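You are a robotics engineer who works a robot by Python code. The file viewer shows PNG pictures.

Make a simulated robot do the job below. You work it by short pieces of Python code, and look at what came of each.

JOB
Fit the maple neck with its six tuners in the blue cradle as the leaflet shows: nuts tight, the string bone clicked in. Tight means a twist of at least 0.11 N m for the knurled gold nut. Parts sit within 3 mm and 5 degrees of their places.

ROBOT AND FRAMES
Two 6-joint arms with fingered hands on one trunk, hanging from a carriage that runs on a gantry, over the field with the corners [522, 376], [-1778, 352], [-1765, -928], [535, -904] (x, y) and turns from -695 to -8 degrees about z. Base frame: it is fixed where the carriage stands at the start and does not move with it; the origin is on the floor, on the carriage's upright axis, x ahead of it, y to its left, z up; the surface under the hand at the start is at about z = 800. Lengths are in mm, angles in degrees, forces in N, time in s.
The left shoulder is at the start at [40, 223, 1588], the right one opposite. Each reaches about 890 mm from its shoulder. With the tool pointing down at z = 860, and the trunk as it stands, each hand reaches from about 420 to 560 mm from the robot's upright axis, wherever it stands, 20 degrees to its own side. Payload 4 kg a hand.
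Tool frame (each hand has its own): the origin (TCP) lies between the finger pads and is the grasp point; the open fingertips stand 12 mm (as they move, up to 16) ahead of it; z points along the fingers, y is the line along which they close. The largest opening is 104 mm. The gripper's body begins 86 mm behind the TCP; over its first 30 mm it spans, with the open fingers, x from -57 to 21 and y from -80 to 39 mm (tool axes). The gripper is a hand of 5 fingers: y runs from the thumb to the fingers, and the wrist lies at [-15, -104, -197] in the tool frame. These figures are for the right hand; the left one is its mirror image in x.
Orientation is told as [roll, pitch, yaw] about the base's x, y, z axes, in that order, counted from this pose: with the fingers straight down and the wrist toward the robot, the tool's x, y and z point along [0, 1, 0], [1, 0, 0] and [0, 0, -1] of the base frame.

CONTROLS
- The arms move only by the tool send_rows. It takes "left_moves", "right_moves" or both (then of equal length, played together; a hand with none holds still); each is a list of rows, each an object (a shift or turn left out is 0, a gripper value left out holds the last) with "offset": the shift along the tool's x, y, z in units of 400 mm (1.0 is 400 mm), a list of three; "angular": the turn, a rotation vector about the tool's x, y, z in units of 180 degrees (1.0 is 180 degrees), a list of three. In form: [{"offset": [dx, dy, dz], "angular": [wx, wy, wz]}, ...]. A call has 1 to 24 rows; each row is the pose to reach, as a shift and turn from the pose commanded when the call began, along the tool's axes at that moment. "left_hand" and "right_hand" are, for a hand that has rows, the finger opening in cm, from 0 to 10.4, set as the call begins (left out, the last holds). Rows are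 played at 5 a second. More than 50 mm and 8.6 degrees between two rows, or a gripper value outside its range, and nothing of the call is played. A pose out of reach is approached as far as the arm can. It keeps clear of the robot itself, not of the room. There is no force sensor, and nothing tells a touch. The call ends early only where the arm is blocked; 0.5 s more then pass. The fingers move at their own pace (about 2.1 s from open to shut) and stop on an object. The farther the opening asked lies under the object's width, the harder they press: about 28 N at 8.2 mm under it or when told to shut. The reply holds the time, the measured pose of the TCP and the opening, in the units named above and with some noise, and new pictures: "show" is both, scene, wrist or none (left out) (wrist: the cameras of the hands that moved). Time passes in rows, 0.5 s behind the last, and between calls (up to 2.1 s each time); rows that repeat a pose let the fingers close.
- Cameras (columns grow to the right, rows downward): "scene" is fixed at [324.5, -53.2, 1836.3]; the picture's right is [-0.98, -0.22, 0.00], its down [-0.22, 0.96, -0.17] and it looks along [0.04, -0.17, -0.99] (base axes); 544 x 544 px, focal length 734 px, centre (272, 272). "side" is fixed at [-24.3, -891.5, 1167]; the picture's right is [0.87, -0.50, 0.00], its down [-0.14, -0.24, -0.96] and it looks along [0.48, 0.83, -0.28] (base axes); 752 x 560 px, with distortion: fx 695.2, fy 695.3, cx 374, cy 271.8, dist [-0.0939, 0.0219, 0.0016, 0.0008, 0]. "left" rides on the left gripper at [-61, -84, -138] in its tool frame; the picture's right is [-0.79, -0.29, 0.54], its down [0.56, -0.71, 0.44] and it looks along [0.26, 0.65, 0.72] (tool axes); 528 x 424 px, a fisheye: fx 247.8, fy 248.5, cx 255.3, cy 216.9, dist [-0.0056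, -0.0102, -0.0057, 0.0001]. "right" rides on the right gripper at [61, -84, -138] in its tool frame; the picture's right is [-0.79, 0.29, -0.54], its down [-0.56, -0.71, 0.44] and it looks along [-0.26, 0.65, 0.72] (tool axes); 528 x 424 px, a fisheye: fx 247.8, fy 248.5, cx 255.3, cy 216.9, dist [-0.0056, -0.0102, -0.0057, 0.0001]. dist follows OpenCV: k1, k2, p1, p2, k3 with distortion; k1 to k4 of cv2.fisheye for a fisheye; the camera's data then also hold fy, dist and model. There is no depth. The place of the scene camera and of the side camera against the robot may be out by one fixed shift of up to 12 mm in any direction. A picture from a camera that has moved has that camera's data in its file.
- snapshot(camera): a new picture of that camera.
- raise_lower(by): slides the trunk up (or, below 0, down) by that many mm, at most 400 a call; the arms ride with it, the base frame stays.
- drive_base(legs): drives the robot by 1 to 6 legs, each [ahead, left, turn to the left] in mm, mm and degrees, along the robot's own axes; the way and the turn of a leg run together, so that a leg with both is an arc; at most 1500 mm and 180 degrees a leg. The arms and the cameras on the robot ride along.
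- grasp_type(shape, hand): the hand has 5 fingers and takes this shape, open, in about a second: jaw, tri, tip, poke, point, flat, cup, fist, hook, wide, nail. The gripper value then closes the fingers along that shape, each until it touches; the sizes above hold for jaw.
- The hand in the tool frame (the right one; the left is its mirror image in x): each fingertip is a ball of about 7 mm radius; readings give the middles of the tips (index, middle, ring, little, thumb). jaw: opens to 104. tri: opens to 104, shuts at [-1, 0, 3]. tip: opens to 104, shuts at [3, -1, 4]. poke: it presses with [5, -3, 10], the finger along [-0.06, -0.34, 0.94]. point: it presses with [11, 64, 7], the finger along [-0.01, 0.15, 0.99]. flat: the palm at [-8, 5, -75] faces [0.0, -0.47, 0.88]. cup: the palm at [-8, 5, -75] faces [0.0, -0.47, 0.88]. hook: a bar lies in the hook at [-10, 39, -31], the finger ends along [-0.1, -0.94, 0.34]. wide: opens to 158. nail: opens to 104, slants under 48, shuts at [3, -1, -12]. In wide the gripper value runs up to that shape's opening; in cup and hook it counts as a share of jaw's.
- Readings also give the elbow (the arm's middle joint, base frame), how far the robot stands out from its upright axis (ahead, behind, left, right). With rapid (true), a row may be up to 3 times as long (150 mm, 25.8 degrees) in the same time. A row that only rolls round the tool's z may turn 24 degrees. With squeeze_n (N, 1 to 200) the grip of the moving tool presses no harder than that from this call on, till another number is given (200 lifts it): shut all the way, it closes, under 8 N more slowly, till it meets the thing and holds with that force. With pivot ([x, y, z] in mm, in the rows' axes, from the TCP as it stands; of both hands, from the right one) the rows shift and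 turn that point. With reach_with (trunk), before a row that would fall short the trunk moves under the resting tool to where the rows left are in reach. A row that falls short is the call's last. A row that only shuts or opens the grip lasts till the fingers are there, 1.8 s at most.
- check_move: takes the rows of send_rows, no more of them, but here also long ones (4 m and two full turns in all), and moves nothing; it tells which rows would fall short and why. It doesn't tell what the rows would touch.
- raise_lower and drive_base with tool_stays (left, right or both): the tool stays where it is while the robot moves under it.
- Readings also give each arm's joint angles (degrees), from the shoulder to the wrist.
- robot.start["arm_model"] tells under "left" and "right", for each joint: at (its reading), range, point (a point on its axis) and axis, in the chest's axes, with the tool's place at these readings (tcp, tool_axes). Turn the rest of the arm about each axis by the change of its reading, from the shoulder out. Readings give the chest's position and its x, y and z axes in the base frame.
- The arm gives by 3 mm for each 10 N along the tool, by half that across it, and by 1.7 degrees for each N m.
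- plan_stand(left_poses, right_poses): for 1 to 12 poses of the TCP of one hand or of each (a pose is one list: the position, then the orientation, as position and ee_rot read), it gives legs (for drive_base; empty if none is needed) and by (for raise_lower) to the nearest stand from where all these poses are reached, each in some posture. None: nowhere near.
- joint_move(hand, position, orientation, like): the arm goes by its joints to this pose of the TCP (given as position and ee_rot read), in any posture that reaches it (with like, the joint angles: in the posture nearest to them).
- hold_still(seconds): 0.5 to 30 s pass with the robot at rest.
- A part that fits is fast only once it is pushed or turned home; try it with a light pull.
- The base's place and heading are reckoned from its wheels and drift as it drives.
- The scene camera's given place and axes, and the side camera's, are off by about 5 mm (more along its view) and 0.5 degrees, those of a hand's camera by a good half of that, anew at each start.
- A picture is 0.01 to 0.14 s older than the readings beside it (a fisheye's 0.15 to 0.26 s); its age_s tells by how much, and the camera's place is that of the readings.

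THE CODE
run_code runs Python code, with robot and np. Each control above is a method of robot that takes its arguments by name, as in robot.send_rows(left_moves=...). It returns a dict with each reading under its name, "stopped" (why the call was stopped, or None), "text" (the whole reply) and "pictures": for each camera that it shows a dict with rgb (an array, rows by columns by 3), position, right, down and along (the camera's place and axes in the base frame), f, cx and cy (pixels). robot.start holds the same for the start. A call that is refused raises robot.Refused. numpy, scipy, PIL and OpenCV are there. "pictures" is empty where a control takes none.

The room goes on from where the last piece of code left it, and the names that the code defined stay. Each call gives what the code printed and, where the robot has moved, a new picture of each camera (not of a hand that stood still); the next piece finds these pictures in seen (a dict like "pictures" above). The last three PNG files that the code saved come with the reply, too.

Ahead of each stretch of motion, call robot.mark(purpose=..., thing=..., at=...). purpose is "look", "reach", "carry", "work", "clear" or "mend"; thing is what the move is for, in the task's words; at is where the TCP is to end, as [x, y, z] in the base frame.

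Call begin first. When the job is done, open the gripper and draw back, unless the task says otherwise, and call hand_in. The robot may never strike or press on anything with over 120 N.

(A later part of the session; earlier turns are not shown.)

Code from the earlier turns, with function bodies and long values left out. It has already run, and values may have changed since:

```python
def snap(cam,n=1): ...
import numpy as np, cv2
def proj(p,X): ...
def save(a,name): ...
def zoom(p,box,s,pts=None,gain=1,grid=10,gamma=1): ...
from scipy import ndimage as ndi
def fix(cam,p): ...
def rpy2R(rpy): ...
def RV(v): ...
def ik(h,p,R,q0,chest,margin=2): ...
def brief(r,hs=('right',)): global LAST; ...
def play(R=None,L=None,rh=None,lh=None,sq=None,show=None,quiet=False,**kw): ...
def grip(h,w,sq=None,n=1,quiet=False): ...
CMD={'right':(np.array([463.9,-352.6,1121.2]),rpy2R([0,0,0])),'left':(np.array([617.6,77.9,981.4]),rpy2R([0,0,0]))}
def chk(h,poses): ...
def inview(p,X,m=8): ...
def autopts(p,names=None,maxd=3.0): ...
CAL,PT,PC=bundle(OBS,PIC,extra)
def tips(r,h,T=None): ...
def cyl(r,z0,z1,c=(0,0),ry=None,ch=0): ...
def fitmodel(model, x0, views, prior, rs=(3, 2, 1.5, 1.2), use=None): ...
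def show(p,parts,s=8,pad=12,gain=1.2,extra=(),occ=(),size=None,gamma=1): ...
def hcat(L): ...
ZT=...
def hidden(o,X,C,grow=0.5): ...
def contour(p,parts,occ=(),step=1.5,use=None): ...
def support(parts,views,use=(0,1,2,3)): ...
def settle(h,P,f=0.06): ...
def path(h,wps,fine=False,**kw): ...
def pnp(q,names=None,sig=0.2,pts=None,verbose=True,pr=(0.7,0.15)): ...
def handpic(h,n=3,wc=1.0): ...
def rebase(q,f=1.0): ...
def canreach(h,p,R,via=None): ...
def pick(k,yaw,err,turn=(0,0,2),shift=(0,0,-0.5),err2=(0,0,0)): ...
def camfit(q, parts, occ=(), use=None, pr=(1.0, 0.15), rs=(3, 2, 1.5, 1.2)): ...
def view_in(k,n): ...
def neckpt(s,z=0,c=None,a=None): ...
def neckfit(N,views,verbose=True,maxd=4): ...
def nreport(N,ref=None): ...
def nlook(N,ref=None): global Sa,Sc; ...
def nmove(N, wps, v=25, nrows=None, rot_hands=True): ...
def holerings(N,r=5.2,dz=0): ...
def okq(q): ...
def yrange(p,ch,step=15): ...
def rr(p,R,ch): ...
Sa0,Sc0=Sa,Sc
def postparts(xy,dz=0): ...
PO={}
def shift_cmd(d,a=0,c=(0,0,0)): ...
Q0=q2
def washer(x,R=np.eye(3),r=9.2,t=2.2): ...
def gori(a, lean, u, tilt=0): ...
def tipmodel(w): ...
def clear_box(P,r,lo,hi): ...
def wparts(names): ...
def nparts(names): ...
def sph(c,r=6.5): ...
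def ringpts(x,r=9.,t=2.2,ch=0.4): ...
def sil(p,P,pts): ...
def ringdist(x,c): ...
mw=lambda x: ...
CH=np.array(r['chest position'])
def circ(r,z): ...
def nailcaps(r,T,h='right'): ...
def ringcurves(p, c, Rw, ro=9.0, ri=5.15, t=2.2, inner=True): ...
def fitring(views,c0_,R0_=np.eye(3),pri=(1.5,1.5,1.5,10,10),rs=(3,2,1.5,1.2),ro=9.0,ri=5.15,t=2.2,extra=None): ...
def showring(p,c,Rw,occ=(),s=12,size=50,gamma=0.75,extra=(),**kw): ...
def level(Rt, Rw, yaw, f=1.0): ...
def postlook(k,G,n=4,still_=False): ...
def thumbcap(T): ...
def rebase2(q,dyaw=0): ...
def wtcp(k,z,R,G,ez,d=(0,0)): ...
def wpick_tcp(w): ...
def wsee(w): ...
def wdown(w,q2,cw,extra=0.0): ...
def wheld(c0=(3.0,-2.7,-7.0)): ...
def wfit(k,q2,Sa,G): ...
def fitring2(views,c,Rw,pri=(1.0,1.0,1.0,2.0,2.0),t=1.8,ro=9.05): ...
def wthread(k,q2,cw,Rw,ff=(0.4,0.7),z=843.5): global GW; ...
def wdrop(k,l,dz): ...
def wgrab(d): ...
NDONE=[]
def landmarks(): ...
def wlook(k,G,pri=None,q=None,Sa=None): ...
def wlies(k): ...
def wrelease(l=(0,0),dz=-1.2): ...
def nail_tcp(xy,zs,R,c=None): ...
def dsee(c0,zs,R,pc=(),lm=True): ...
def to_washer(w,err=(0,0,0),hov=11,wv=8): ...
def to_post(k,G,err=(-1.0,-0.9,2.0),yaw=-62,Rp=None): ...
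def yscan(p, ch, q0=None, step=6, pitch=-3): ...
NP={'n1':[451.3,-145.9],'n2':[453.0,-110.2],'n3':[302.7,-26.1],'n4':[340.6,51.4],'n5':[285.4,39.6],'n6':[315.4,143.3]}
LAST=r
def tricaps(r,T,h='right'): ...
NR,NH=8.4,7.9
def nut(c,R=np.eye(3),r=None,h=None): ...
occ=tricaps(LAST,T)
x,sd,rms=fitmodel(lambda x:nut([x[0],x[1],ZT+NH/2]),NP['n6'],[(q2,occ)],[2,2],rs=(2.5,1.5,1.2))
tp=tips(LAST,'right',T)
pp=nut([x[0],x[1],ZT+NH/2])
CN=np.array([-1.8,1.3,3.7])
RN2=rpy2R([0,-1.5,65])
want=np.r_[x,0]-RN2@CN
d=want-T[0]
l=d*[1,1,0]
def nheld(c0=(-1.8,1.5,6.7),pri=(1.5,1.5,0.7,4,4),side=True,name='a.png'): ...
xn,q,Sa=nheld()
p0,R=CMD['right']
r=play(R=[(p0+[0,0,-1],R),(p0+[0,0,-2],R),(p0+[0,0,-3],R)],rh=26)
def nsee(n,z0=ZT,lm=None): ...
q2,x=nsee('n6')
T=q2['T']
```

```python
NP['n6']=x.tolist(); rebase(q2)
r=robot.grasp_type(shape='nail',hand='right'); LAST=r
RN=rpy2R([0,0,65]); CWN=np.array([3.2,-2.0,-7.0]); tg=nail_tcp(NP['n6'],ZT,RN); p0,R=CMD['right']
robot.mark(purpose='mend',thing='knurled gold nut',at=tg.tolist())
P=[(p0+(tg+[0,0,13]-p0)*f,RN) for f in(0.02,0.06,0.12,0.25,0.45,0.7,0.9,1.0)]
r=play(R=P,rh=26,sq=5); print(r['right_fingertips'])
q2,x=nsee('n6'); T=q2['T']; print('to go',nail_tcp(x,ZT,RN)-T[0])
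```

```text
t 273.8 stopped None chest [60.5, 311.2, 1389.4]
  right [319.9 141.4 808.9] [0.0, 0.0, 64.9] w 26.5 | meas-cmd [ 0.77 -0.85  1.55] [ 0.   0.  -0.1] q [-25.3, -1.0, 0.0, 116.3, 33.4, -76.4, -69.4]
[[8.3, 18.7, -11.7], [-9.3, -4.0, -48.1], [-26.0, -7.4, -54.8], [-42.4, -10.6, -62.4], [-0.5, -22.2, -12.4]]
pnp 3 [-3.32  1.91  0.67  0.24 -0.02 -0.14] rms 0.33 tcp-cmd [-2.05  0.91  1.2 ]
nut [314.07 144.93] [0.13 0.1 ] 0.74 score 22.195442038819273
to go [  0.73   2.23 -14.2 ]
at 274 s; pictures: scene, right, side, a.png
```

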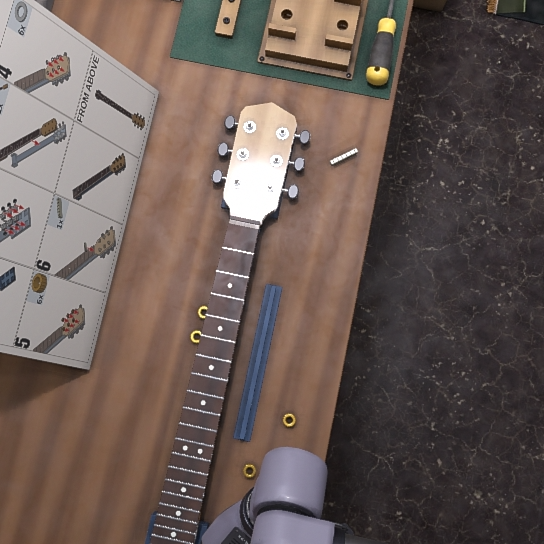

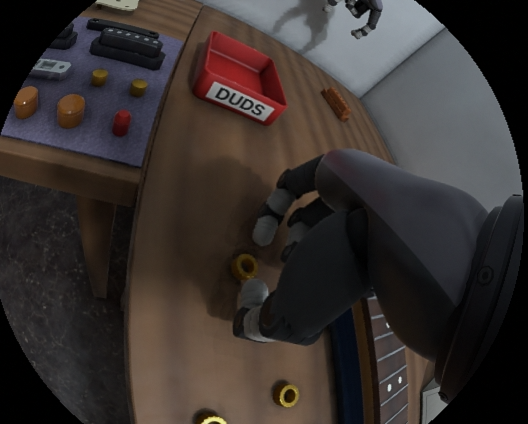

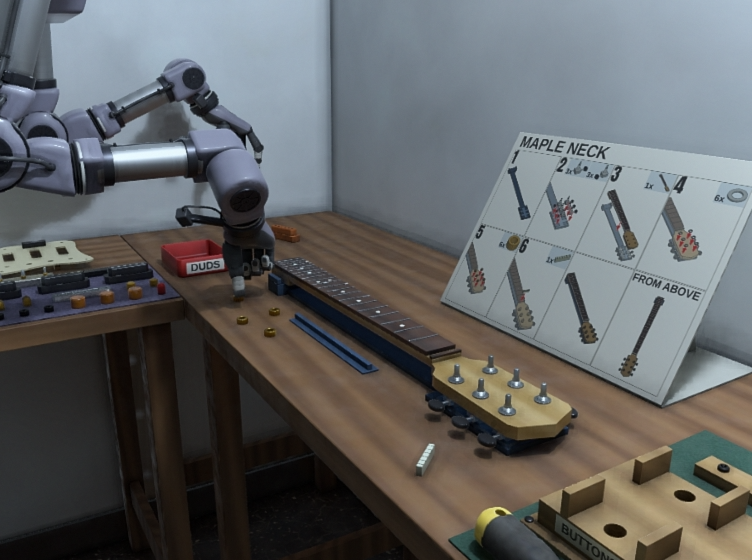

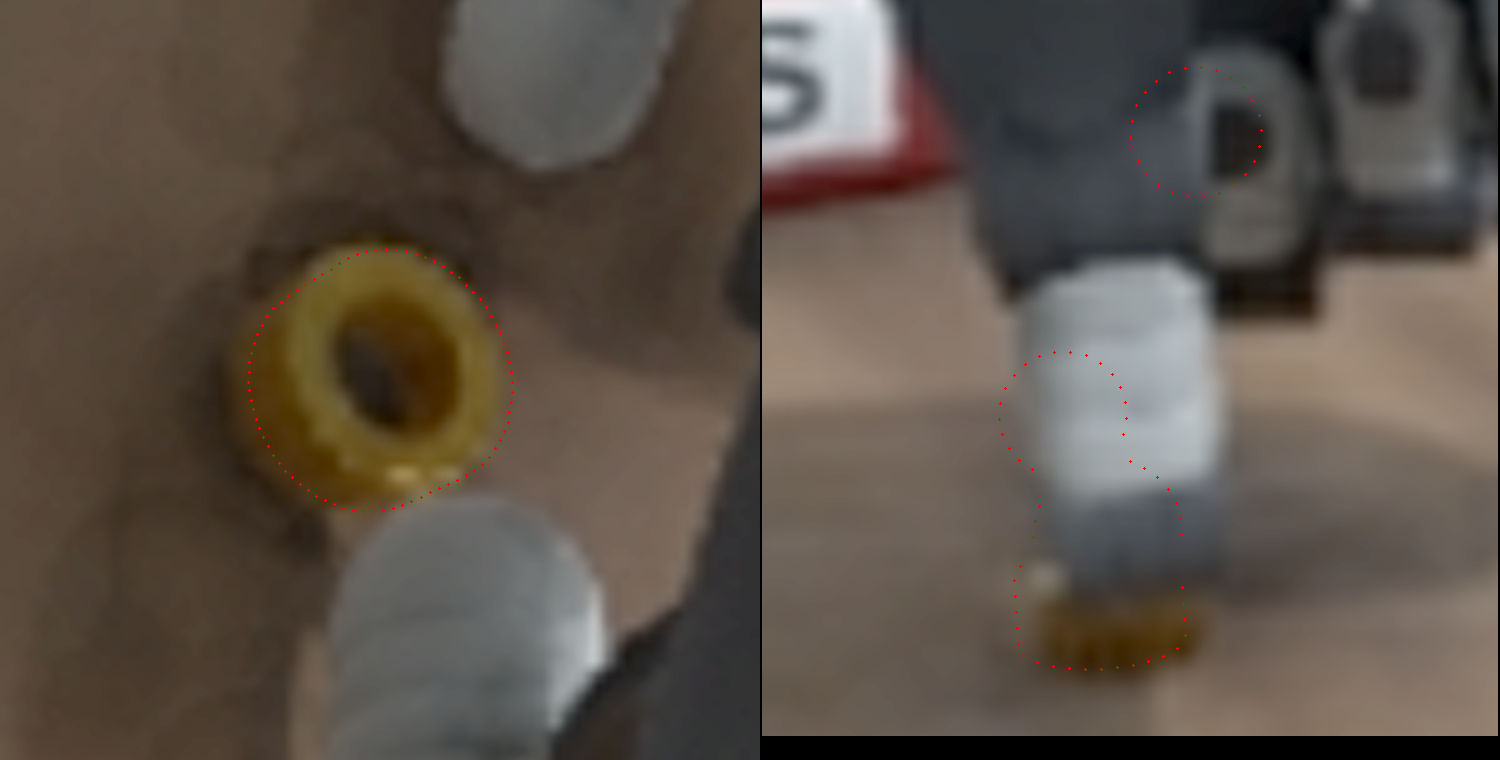

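```python
def ypic(p,ref=0.72):
    a=p['rgb'].astype(np.float32); y=np.clip((a[...,1]*ref-a[...,2])/(ndi.gaussian_filter(a[...,1],1.0)+8)*330+40,0,255)
    o=dict(p); o['rgb']=np.repeat(y[...,None],3,2).astype(np.uint8); o['sq']=np.repeat(y[...,None],3,2).astype(np.float32); return o
def nsee(n,others=(),dots=True):
    q=handpic('right',5); Sa=fix('side',snap('side',6)); T=q['T']
    occf=tricaps if LAST['right_shape']=='tri' else nailcaps
    o=autopts(q,['d'],maxd=4) if dots else {}; qy=ypic(q); occ=occf(LAST,T); pts=[]
    for m_ in others:
        c=np.r_[NP[m_],ZT+NH/2]
        if not inview(q,c,14) or hidden(q['position'],c,occ,grow=6).any(): continue
        x,sd,rms=fitmodel(lambda x:nut([x[0],x[1],ZT+NH/2]),NP[m_],[(qy,occ)],[3,3],rs=(3,1.5,1.2)); PT['N'+m_]=c; o['N'+m_]=proj(q,np.r_[x,ZT+NH/2])
    q2=pnp(q,pts=o,pr=(1.2,0.12),sig=0.3) if len(o)>1 else q; T=q2['T']; occ=occf(LAST,T); qy=ypic(q2)
    x,sd,rms=fitmodel(lambda x:nut([x[0],x[1],ZT+NH/2]),NP[n],[(qy,occ+NOCC)],[3,3],rs=(4,2.5,1.5,1.2)); print('nut',x,sd,round(rms,2))
    tp=tips(LAST,'right',T); pp=nut([x[0],x[1],ZT+NH/2])
    save(hcat([show(q2,pp,s=10,size=66,gamma=0.7,occ=occ),show(qy,pp,s=10,size=40,occ=occ),show(Sa,pp+[sph(tp[0]),sph(tp[4],7.3)],s=14,size=40,gamma=0.7)]),'a.png')
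    return q2,x
NOCC=[]
q2,x=nsee('n6',['n4','n5']); T=q2['T']; print('to go',nail_tcp(x,ZT,RN)-T[0])
```

```text
pnp 4 [-0.65  0.66 -0.83  0.07  0.04  0.01] rms 0.54 tcp-cmd [ 0.63 -0.34 -0.3 ]
nut [315.35 142.92] [0.1  0.11] 0.86
to go [ -0.66   1.47 -12.7 ]
at 274 s; pictures: a.png
```

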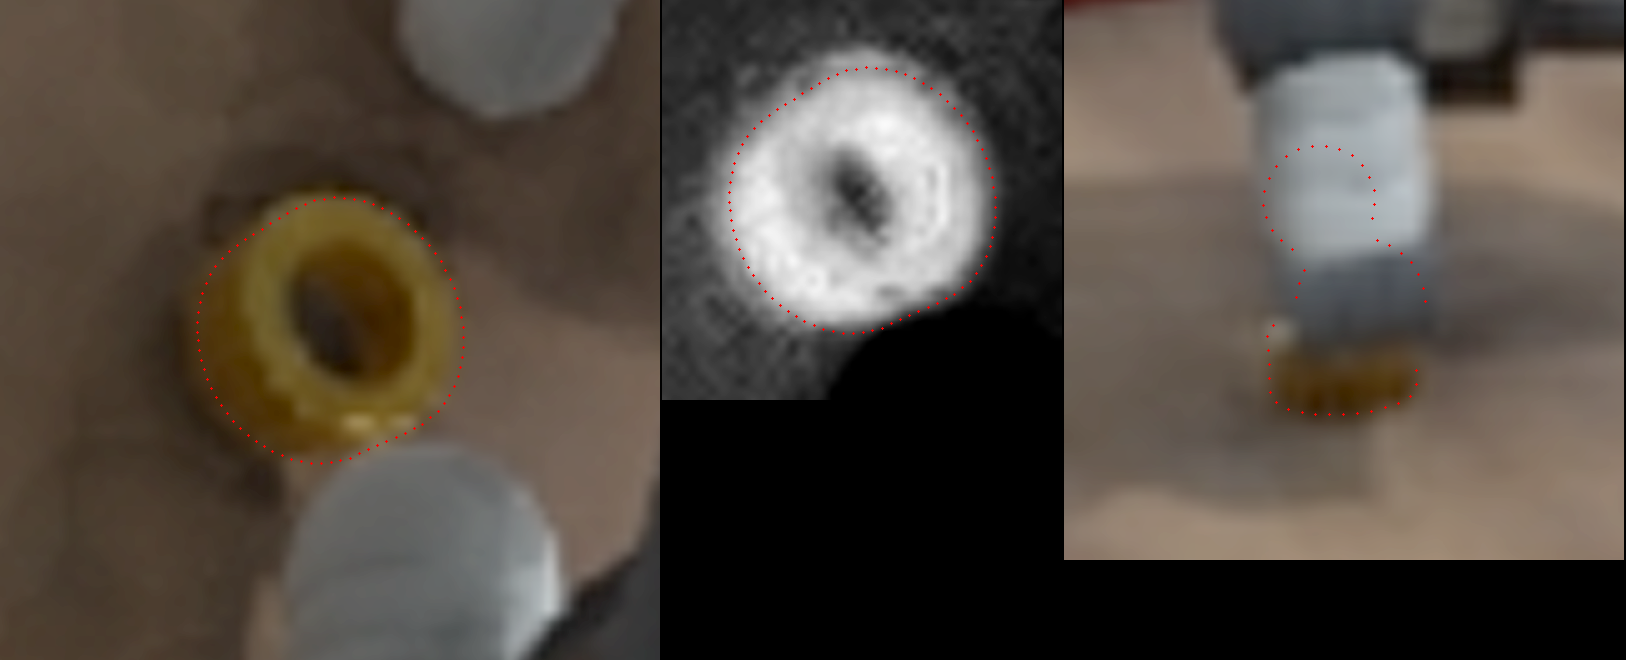

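```python
def nheld(c0=(3.2,-2.0,-8.5),pri=(1.5,1.5,0.6,4,4),name='a.png',pr=True):
    q=handpic('right',5); T=q['T']; occ=nailcaps(LAST,T); Sa=fix('side',snap('side',6))
    m=lambda x:nut(T[0]+T[1]@x[:3],RV([x[3],x[4],0]),r=NR+0.35,h=NH+0.5)
    x,sd,rms=fitmodel(m,[*c0,0,0],[(ypic(q),occ)],pri,rs=(3,2,1.5)); F=np.array(LAST['right_fingertips'])
    print('nut in tool',x,sd,round(rms,2),'tips',F[[0,4]].tolist(),'apart %.1f'%np.linalg.norm(F[0]-F[4]),LAST['right_gripper_width'])
    uv=np.array([253,262.]); box=(uv[0]-32,uv[1]-32,uv[0]+32,uv[1]+32); a=zoom(q,box,11,gamma=0.65,grid=10)
    for c_ in contour(q,m(x),occ,step=1.0): cv2.circle(a,tuple(np.round((c_[4]-box[:2])*11).astype(int).tolist()),1,(255,0,0),-1)
    save(hcat([a,show(Sa,m(x),s=16,size=44,gamma=0.65,occ=occ)]),name); return x,q,Sa
def ngrab(l,z=793.3):
    p0,R=CMD['right']; l=np.r_[l,0]; dz=z-p0[2]
    r=play(R=[(p0+l*0.8+[0,0,dz*0.35],R),(p0+l+[0,0,dz*0.7],R),(p0+l+[0,0,dz*0.93],R),(p0+l+[0,0,dz],R)]); print(r['right_fingertips'])
    r=grip('right',0,sq=5,n=4); return nheld(name='b.png')
xn,q,Sa=ngrab((-0.5,1.7))
p0,R=CMD['right']; robot.mark(purpose='carry',thing='knurled gold nut',at=(p0+[0,0,16]).tolist())
r=play(R=[(p0+[0,0,z],R) for z in(4,11,16)])
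xn,q,Sa=nheld()
```

```text
t 274.8 stopped None chest [60.5, 311.2, 1389.4]
  right [320.5 142.7 793.4] [0.0, 0.0, 64.9] w 25.9 | meas-cmd [ 1.87 -1.25  0.1 ] [ 0.   0.  -0.1] q [-25.0, -1.4, 0.0, 113.7, 33.4, -74.6, -70.9]
[[7.6, 18.8, -12.1], [-9.8, -3.8, -46.6], [-26.0, -7.4, -54.8], [-41.8, -10.1, -61.6], [0.5, -21.4, -13.3]]
t 276.1 stopped None chest [60.5, 311.2, 1389.4]
  right [320.4 142.7 792.9] [0.0, 0.0, 64.9] w 12.6 | meas-cmd [ 1.77 -1.25 -0.4 ] [ 0.   0.  -0.1] q [-25.0, -1.4, 0.0, 113.6, 33.4, -74.5, -70.9]
nut in tool [ 2.03 -0.97 -8.82  1.86 -2.76] [0.25 0.35 0.5  2.92 2.62] 0.69 tips [[7.1, 11.2, -12.0], [0.6, -16.1, -13.9]] apart 28.1 12.6
t 277.2 stopped None chest [60.5, 311.2, 1389.4]
  right [318.9 144.4 810.8] [0.0, 0.0, 64.9] w 11.1 | meas-cmd [0.27 0.45 1.5 ] [ 0.   0.  -0.1] q [-25.6, -1.6, 0.0, 117.0, 32.9, -76.8, -69.5]
nut in tool [ 1.65 -1.13 -8.64  0.3  -2.14] [0.25 0.41 0.53 2.62 2.84] 0.72 tips [[7.1, 11.2, -12.0], [0.2, -15.6, -12.5]] apart 27.7 11.1
at 277 s; pictures: scene, right, side, b.png, a.png
```

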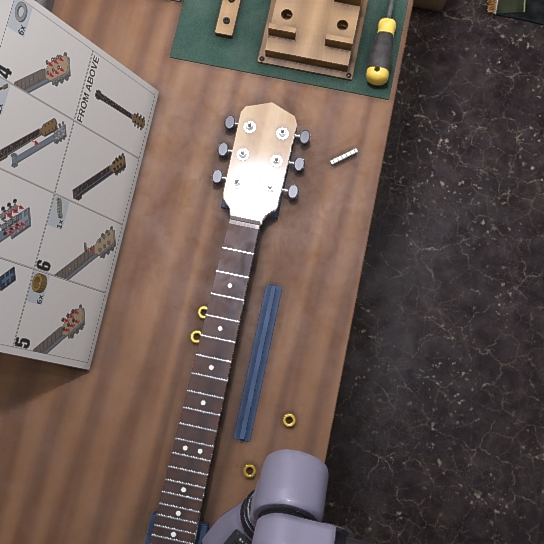

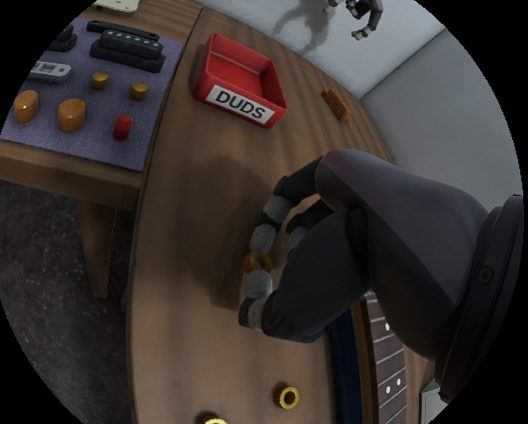

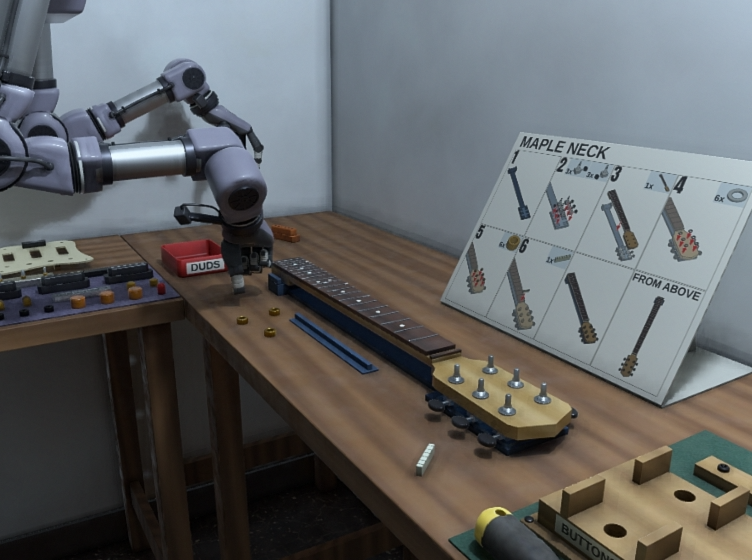

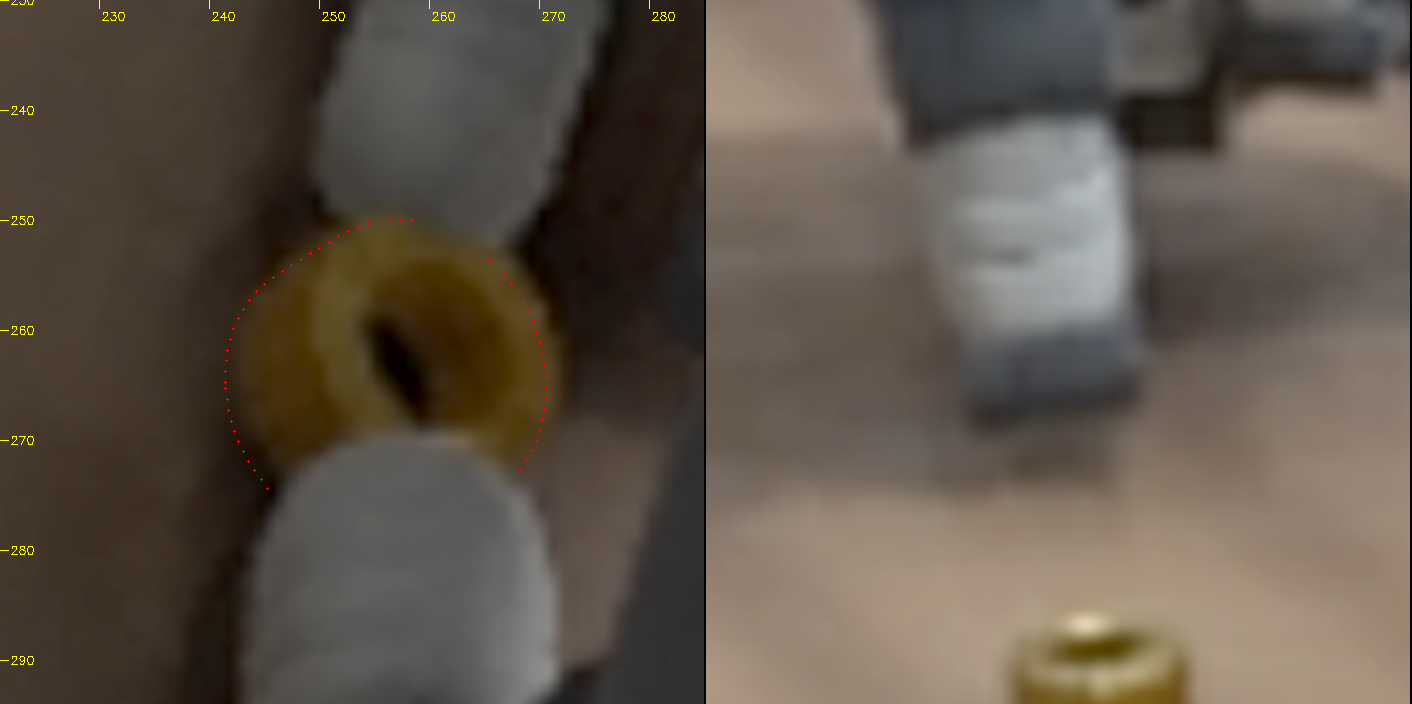

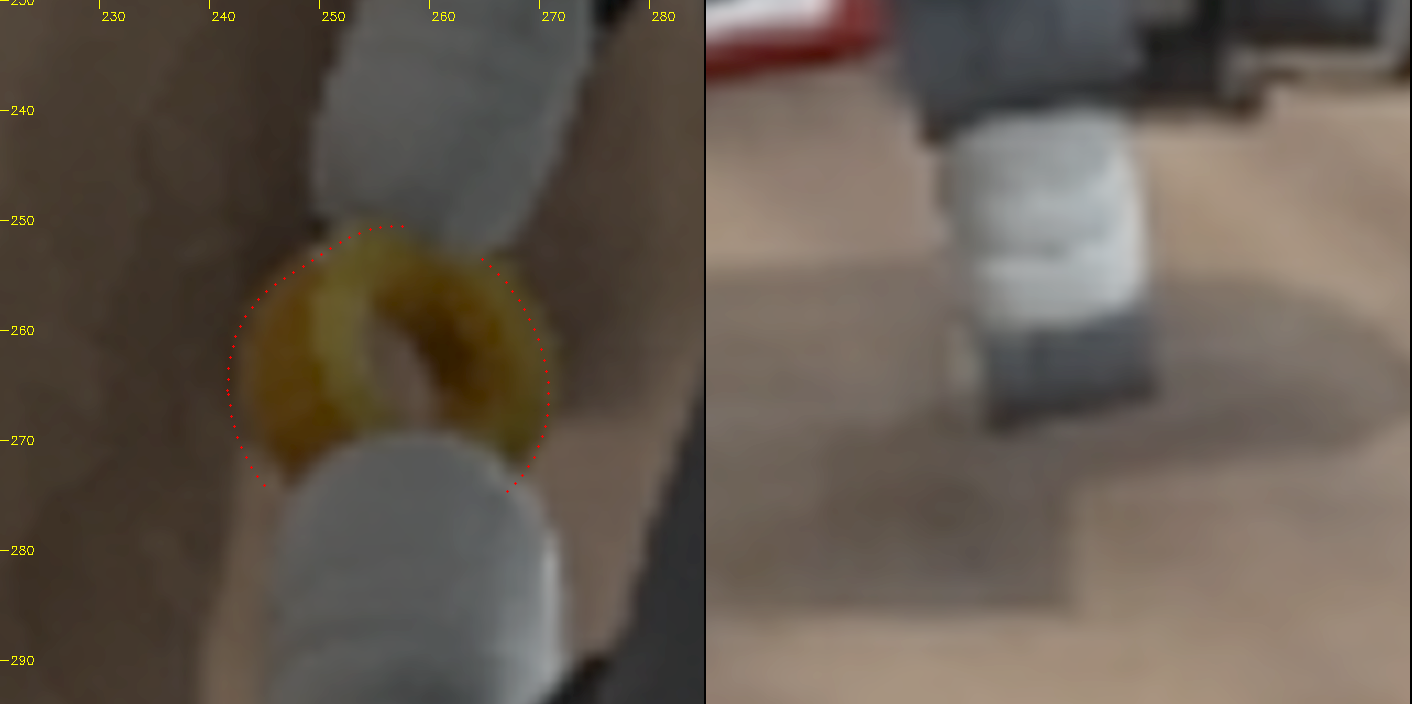

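```python
GN=np.array([2.5,-2.4,-10.6]); k='N3'; Rp=rpy2R([0,0,40]); p0,R=CMD['right']
tg=np.r_[PO[k],853.9+4+4.5]-Rp@GN-np.array([0,0,1.2])
robot.mark(purpose='carry',thing='knurled gold nut',at=(tg-[0,0,17]).tolist())
P=settle('right',path('right',[(np.array([321,90,821.]),R,35),(np.array([335,-180,836.]),rpy2R([0,0,50]),45),(np.array([368,-290,859.]),Rp,35),(tg,Rp,18)],w=7)); c=chk('right',P); print(len(P),c)
qq=LAST['right_joint angles']
for p_,R_ in P[::2]:
    qq,e=ik('right',p_,R_,qq,CH); print(qq.round(0),round(e,1))
```

```text
16 every row is in reach
[-26.   3.   0. 117.  36. -76. -68.] 0.0
[-28.  22.   0. 118.  51. -66. -60.] 0.0
[-32.  43.   0. 112.  68. -51. -57.] 0.0
[-34.  58.   0. 103.  90. -40. -65.] 0.0
[-31.  65.   0.  90. 108. -40. -77.] 0.0
[-23.  65.   0.  76. 113. -47. -81.] 0.0
[ -9.  60.   0.  63. 106. -58. -84.] 0.0
[  4.  55.   0.  50.  99. -66. -89.] 0.0
at 277 s; pictures: scene, side
```

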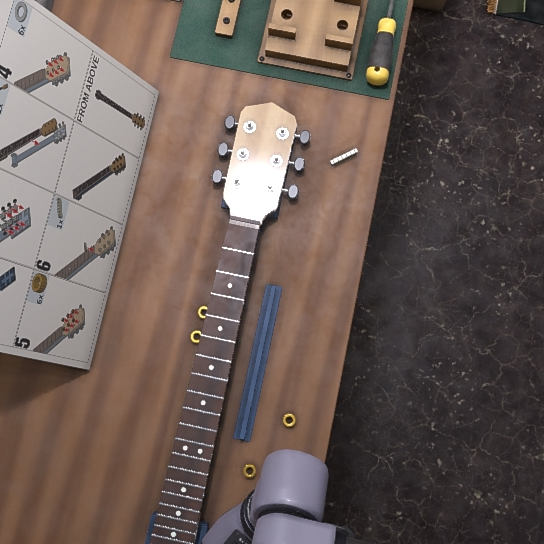

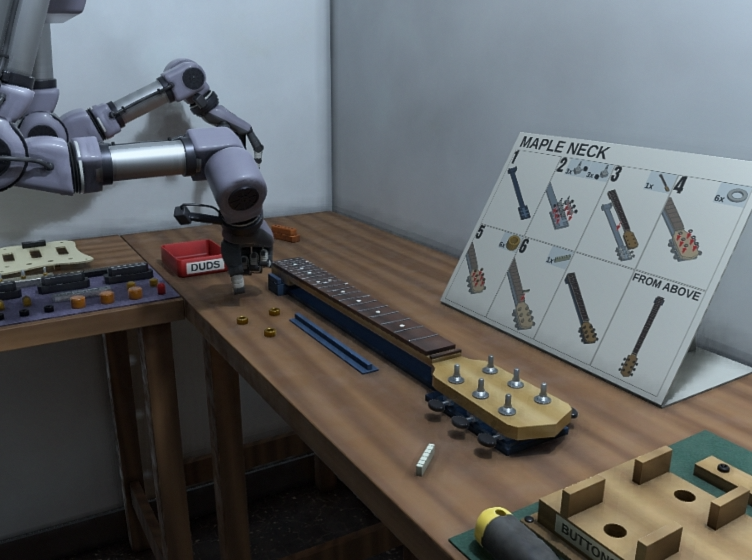

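```python
P=settle('right',path('right',[(np.array([321,90,821.]),R,35),(np.array([335,-170,836.]),rpy2R([0,0,48]),45),(np.array([372,-295,864.]),rpy2R([0,0,36]),30),(tg+[-2,3,6],rpy2R([0,0,35]),18),(np.r_[PO[k],862.4]-rpy2R([0,0,35])@GN-[0,0,1.2],rpy2R([0,0,35]),10)],w=7)); c=chk('right',P); print(len(P),c); assert c.startswith('every')
r=play(R=P)
def nlook_(k,G,q=None,Sa=None):
    q=q or handpic('right',5); Sa=Sa or fix('side',snap('side',8)); T=q['T']; occ=nailcaps(LAST,T)
    q2=camfit(q,landmarks(),occ+thumbcap(T)+nut(T[0]+T[1]@G,r=9.5,h=9),pr=(2,0.15),rs=(4,3,2,1.5,1.2)); T=q2['T']; occ=nailcaps(LAST,T)
    m=lambda x:nut(T[0]+T[1]@x[:3],RV([x[3],x[4],0]),r=NR+0.15,h=NH+0.2)
    pc=[('c',np.r_[PO[k],838],np.r_[PO[k],852.5],3.3)] if (T[0]+T[1]@G)[2]<855 else []
    x,sd,rms=fitmodel(m,[*G,0,0],[(q2,occ+pc),(Sa,occ+pc)],(1,1,0.5,4,4),rs=(2,1.5,1.2)); c=T[0]+T[1]@x[:3]
    F=np.array(LAST['right_fingertips']); print('nut in tool',x,sd,round(rms,2),'off',c-np.r_[PO[k],0],'apart %.1f'%np.linalg.norm(F[0]-F[4]))
    ex=[circ(3,853.9)+[*PO[k],0],circ(4.85,840)+[*PO[k],0],circ(5,NH/2)@RV([x[3],x[4],0]).T+c]
    save(show(q2,landmarks(),s=2.5,occ=occ+thumbcap(T),gamma=0.8),'b.png')
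    save(hcat([show(q2,m(x),s=12,size=64,gamma=0.65,occ=occ,extra=ex),show(Sa,m(x),s=14,size=54,gamma=0.65,occ=occ,extra=ex)]),'a.png'); return q2,Sa,c,x
q2,Sa,c,xn=nlook_(k,GN)
```

```text
18 every row is in reach
t 281.0 stopped None chest [60.5, 311.2, 1389.4]
  right [ 402.5 -333.9  853.2] [0.1, -0.1, 34.9] w 11.1 | meas-cmd [ 1.07 -0.37  2.6 ] [ 0.14 -0.02 -0.1 ] q [-0.4, 56.8, 0.0, 54.4, 101.5, -60.6, -82.7]
camfit [ 0.89  1.14  0.24  0.06  0.01 -0.09] [0.15 0.09 0.25 0.13 0.13 0.07] 0.55 tcp-cmd [1.42 0.75 1.78]
nut in tool [  2.23  -1.75 -10.81  -0.15   9.95] [0.16 0.25 0.33 2.22 1.46] 0.72 off [  2.1    0.88 863.19] apart 27.7
at 281 s; pictures: scene, right, side, b.png, a.png
```

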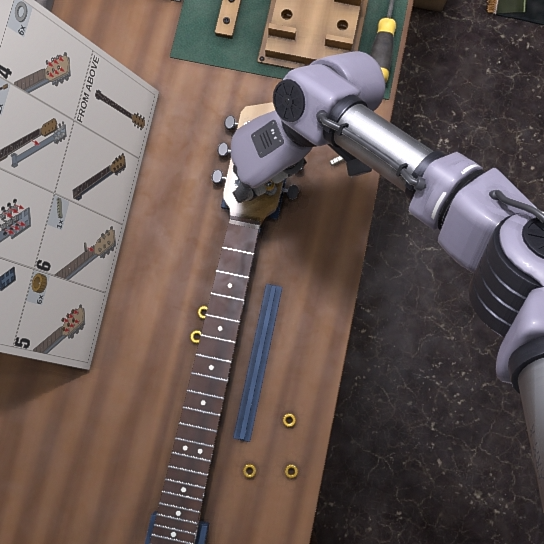

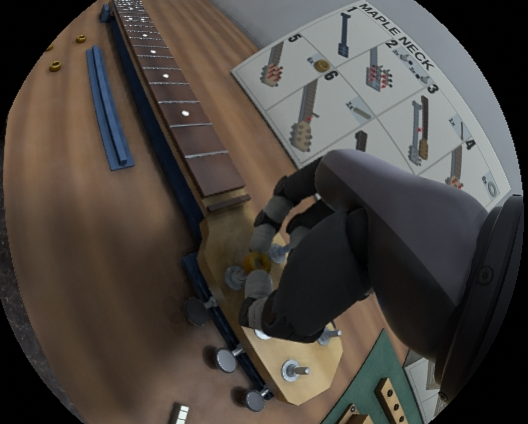

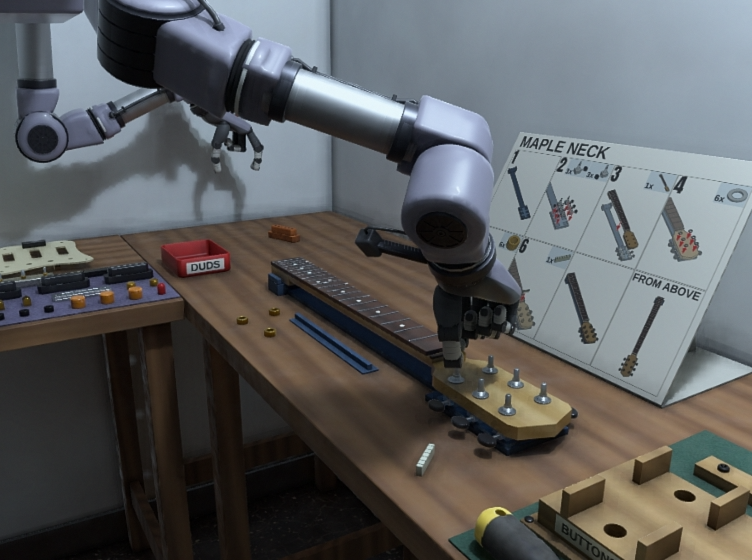

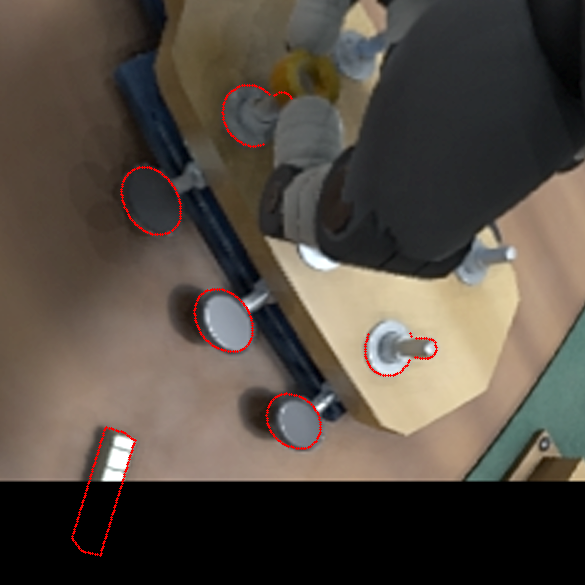

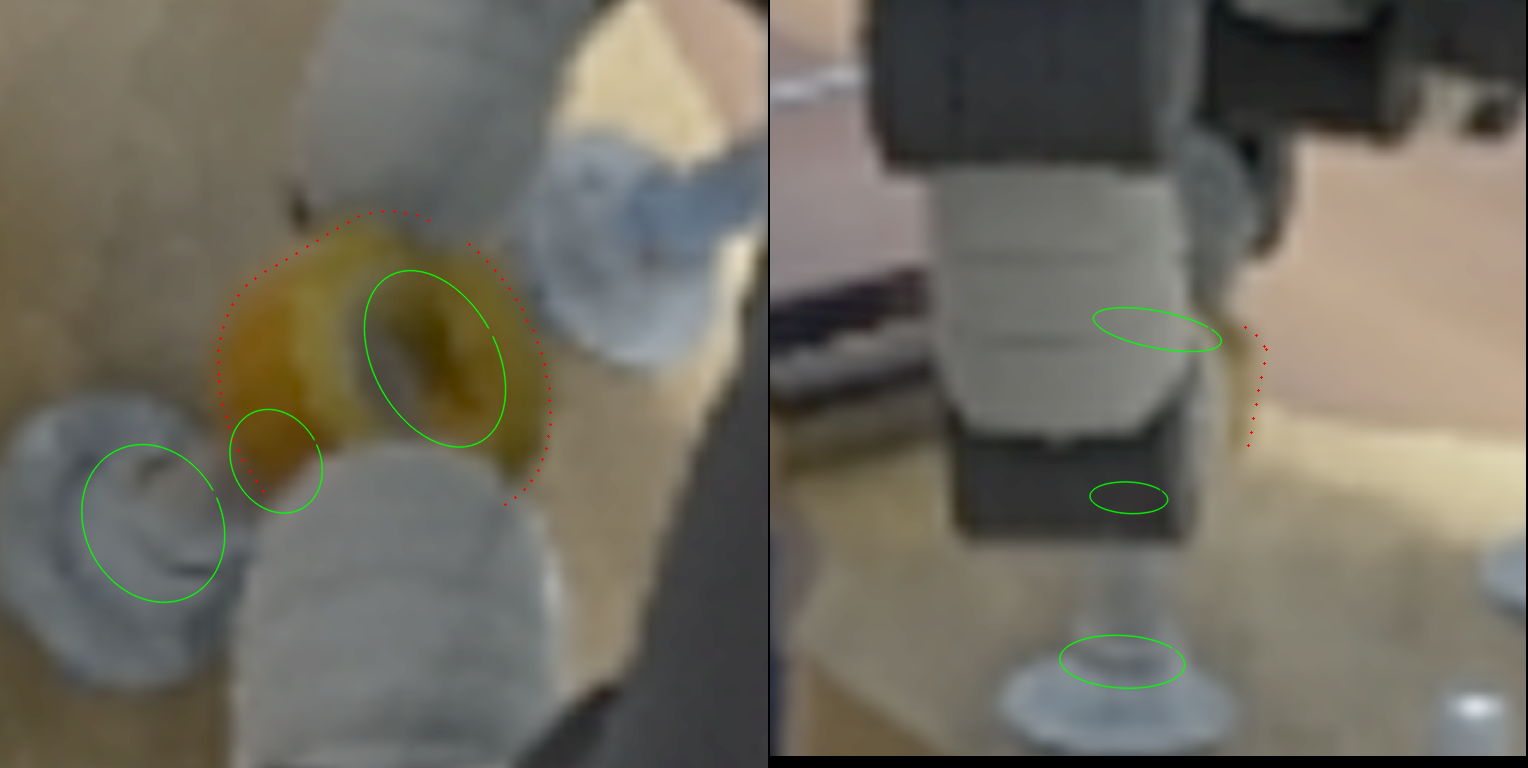

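```python
def nthread(k,c,l=None,z=847.0,G=None):
    p0,R=CMD['right']; l=np.r_[PO[k]-c[:2] if l is None else l,0]
    P=settle('right',path('right',[(p0+l+[0,0,860.5-c[2]],R,5),(p0+l+[0,0,z-c[2]],R,6)],blend=10))
    r=play(R=P); return nlook_(k,GN if G is None else G)
GN=np.array([2.4,-2.1,-10.7])
q2,Sa,c,xn=nthread(k,c,(-1.8,-0.7))
```

```text
t 282.2 stopped None chest [60.6, 311.2, 1389.4]
  right [ 400.5 -335.4  834.2] [0.0, -0.1, 34.9] w 11.2 | meas-cmd [ 0.87 -1.17 -0.21] [ 0.06 -0.08 -0.1 ] q [4.0, 53.9, 0.0, 48.0, 98.9, -62.3, -86.9]
camfit [ 0.92  0.6  -0.12  0.17 -0.06 -0.26] [0.16 0.11 0.31 0.13 0.14 0.08] 0.66 tcp-cmd [ 1.97 -0.29 -0.5 ]
nut in tool [  2.6   -2.49 -11.05   5.91   5.41] [0.19 0.3  0.4  2.58 1.86] 0.85 off [  0.    -0.98 844.95] apart 26.6
at 282 s; pictures: scene, right, side, b.png, a.png
```

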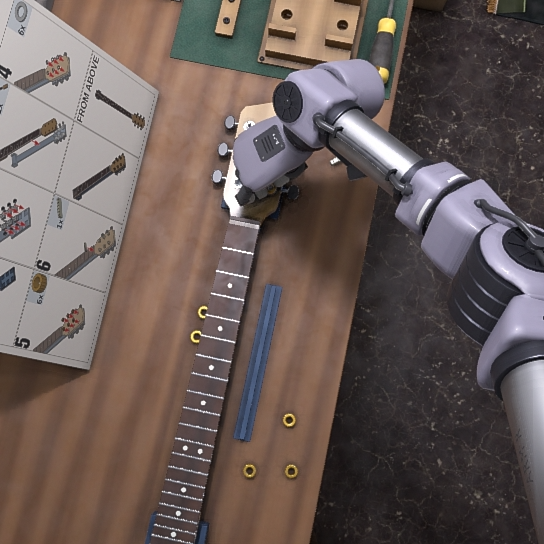

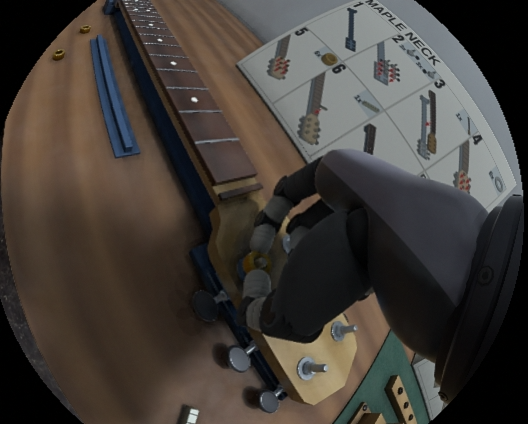

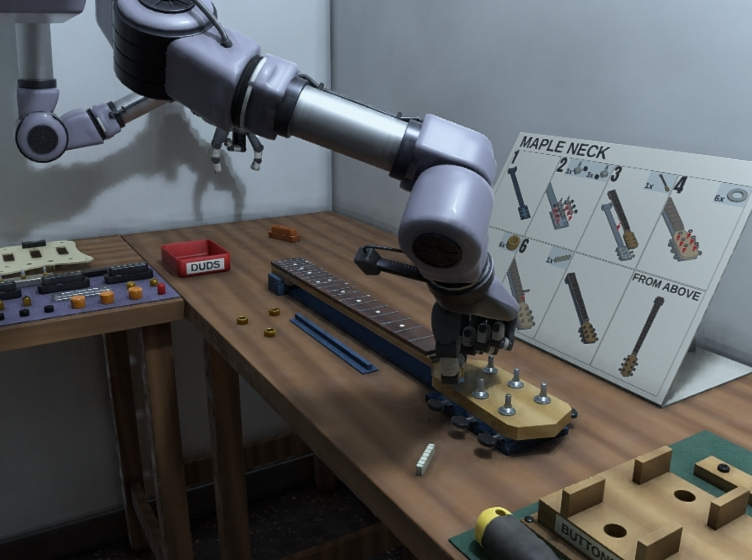

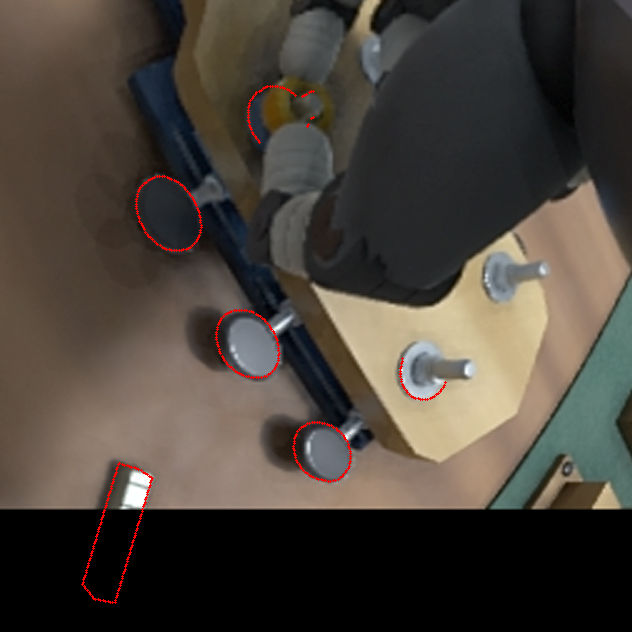

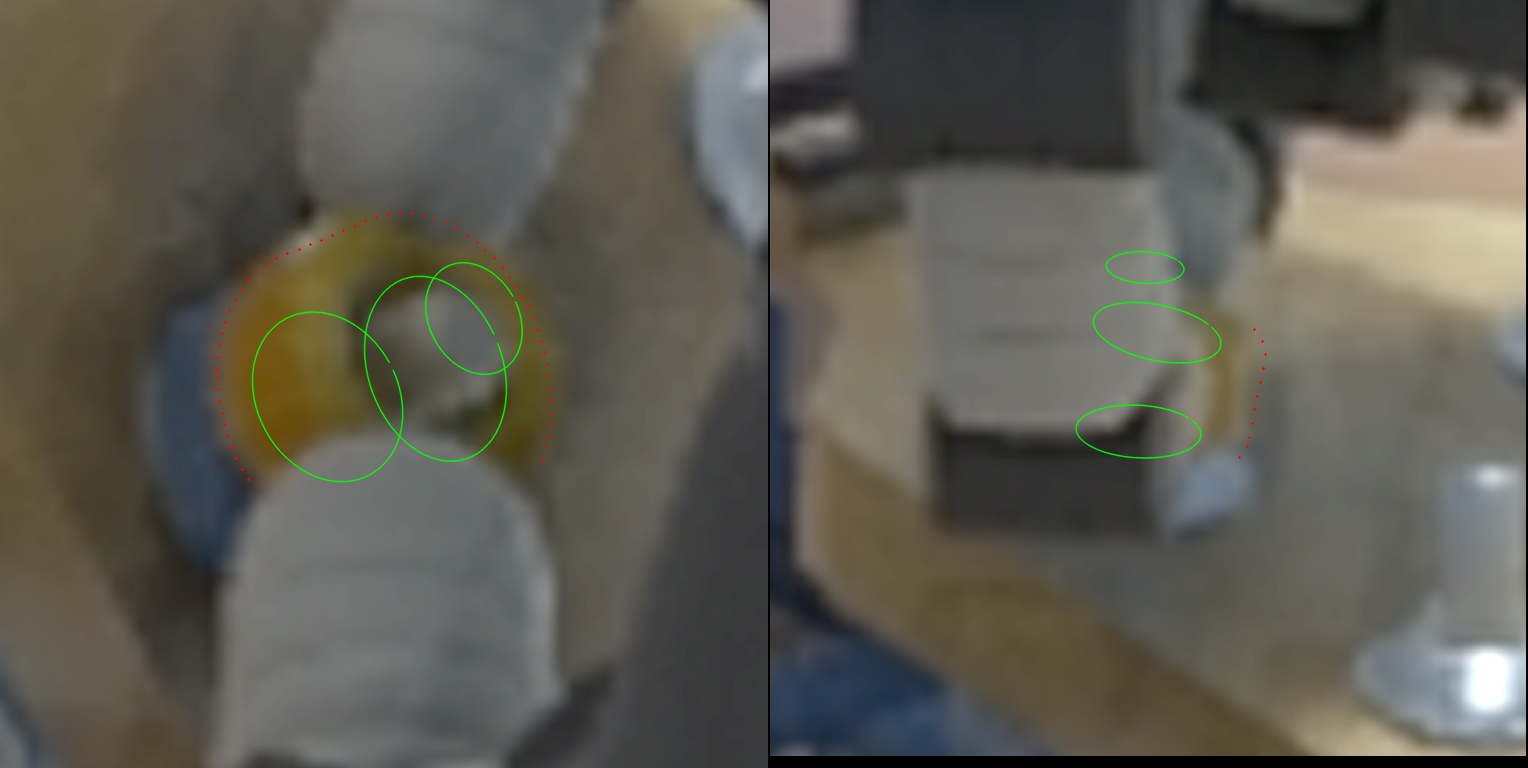

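```python
def nrelease(l=(0,0),dz=-0.6):
    p0,R=CMD['right']; d=np.r_[l,0]
    if dz<-1.5: r=play(R=[(p0+d+[0,0,dz*0.3],R),(p0+d+[0,0,dz*0.7],R),(p0+d+[0,0,dz],R)],quiet=True)
    elif dz<0: r=play(R=[(p0+d+[0,0,dz],R)],quiet=True)
    p0,R=CMD['right']
    robot.mark(purpose='clear',thing='knurled gold nut',at=(p0+[0,0,28]).tolist())
    r=play(R=[(p0,R),(p0,R),(p0+[0,0,3],R),(p0+[0,0,12],R),(p0+[0,0,22],R),(p0+[0,0,28],R)],rh=26,quiet=True)
def nlies(k,q=None,z=844.6,name='c.png'):
    Sa=fix('side',snap('side',8)); pc=[('c',np.r_[PO[k],846],np.r_[PO[k],852.5],3.3)]
    m=lambda x:nut(np.r_[PO[k],z]+x[:3],RV([x[3],x[4],0]))
    V=[(Sa,pc)]+([(q,pc+nailcaps(LAST,q['T']))] if q else [])
    x,sd,rms=fitmodel(m,np.zeros(5),V,(0.7,0.7,2,4,4),rs=(3,2,1.5,1.2)); print('nut',k,'z %.2f'%(z+x[2]),x,sd,round(rms,2))
    save(hcat([show(v,m(x),s=14,size=48,gamma=0.7,occ=o) for v,o in V]),name); return x
nrelease(dz=0); NDONE.append(k); brief(LAST)
q=handpic('right',5); q2=camfit(q,landmarks(),nailcaps(LAST,q['T'])+thumbcap(q['T']),pr=(2,0.15),rs=(4,3,2,1.5,1.2))
x=nlies(k,q2)
```

```text
t 284.8 stopped None chest [60.5, 311.3, 1389.4]
  right [ 402.4 -333.2  863.2] [0.0, 0.0, 34.9] w 26.9 | meas-cmd [2.77 1.03 0.79] [ 0.   0.  -0.1] q [-3.8, 59.2, 0.0, 58.3, 103.9, -59.0, -80.6]
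camfit [ 0.87 -1.43 -1.    0.21 -0.   -0.17] [0.19 0.1  0.33 0.12 0.14 0.07] 0.63 tcp-cmd [ 2.19 -0.95 -0.38]
nut N3 z 845.03 [-0.38 -0.88  0.43 -3.9   2.99] [0.2  0.1  0.27 1.95 1.93] 0.75
at 285 s; pictures: scene, right, side, c.png
```

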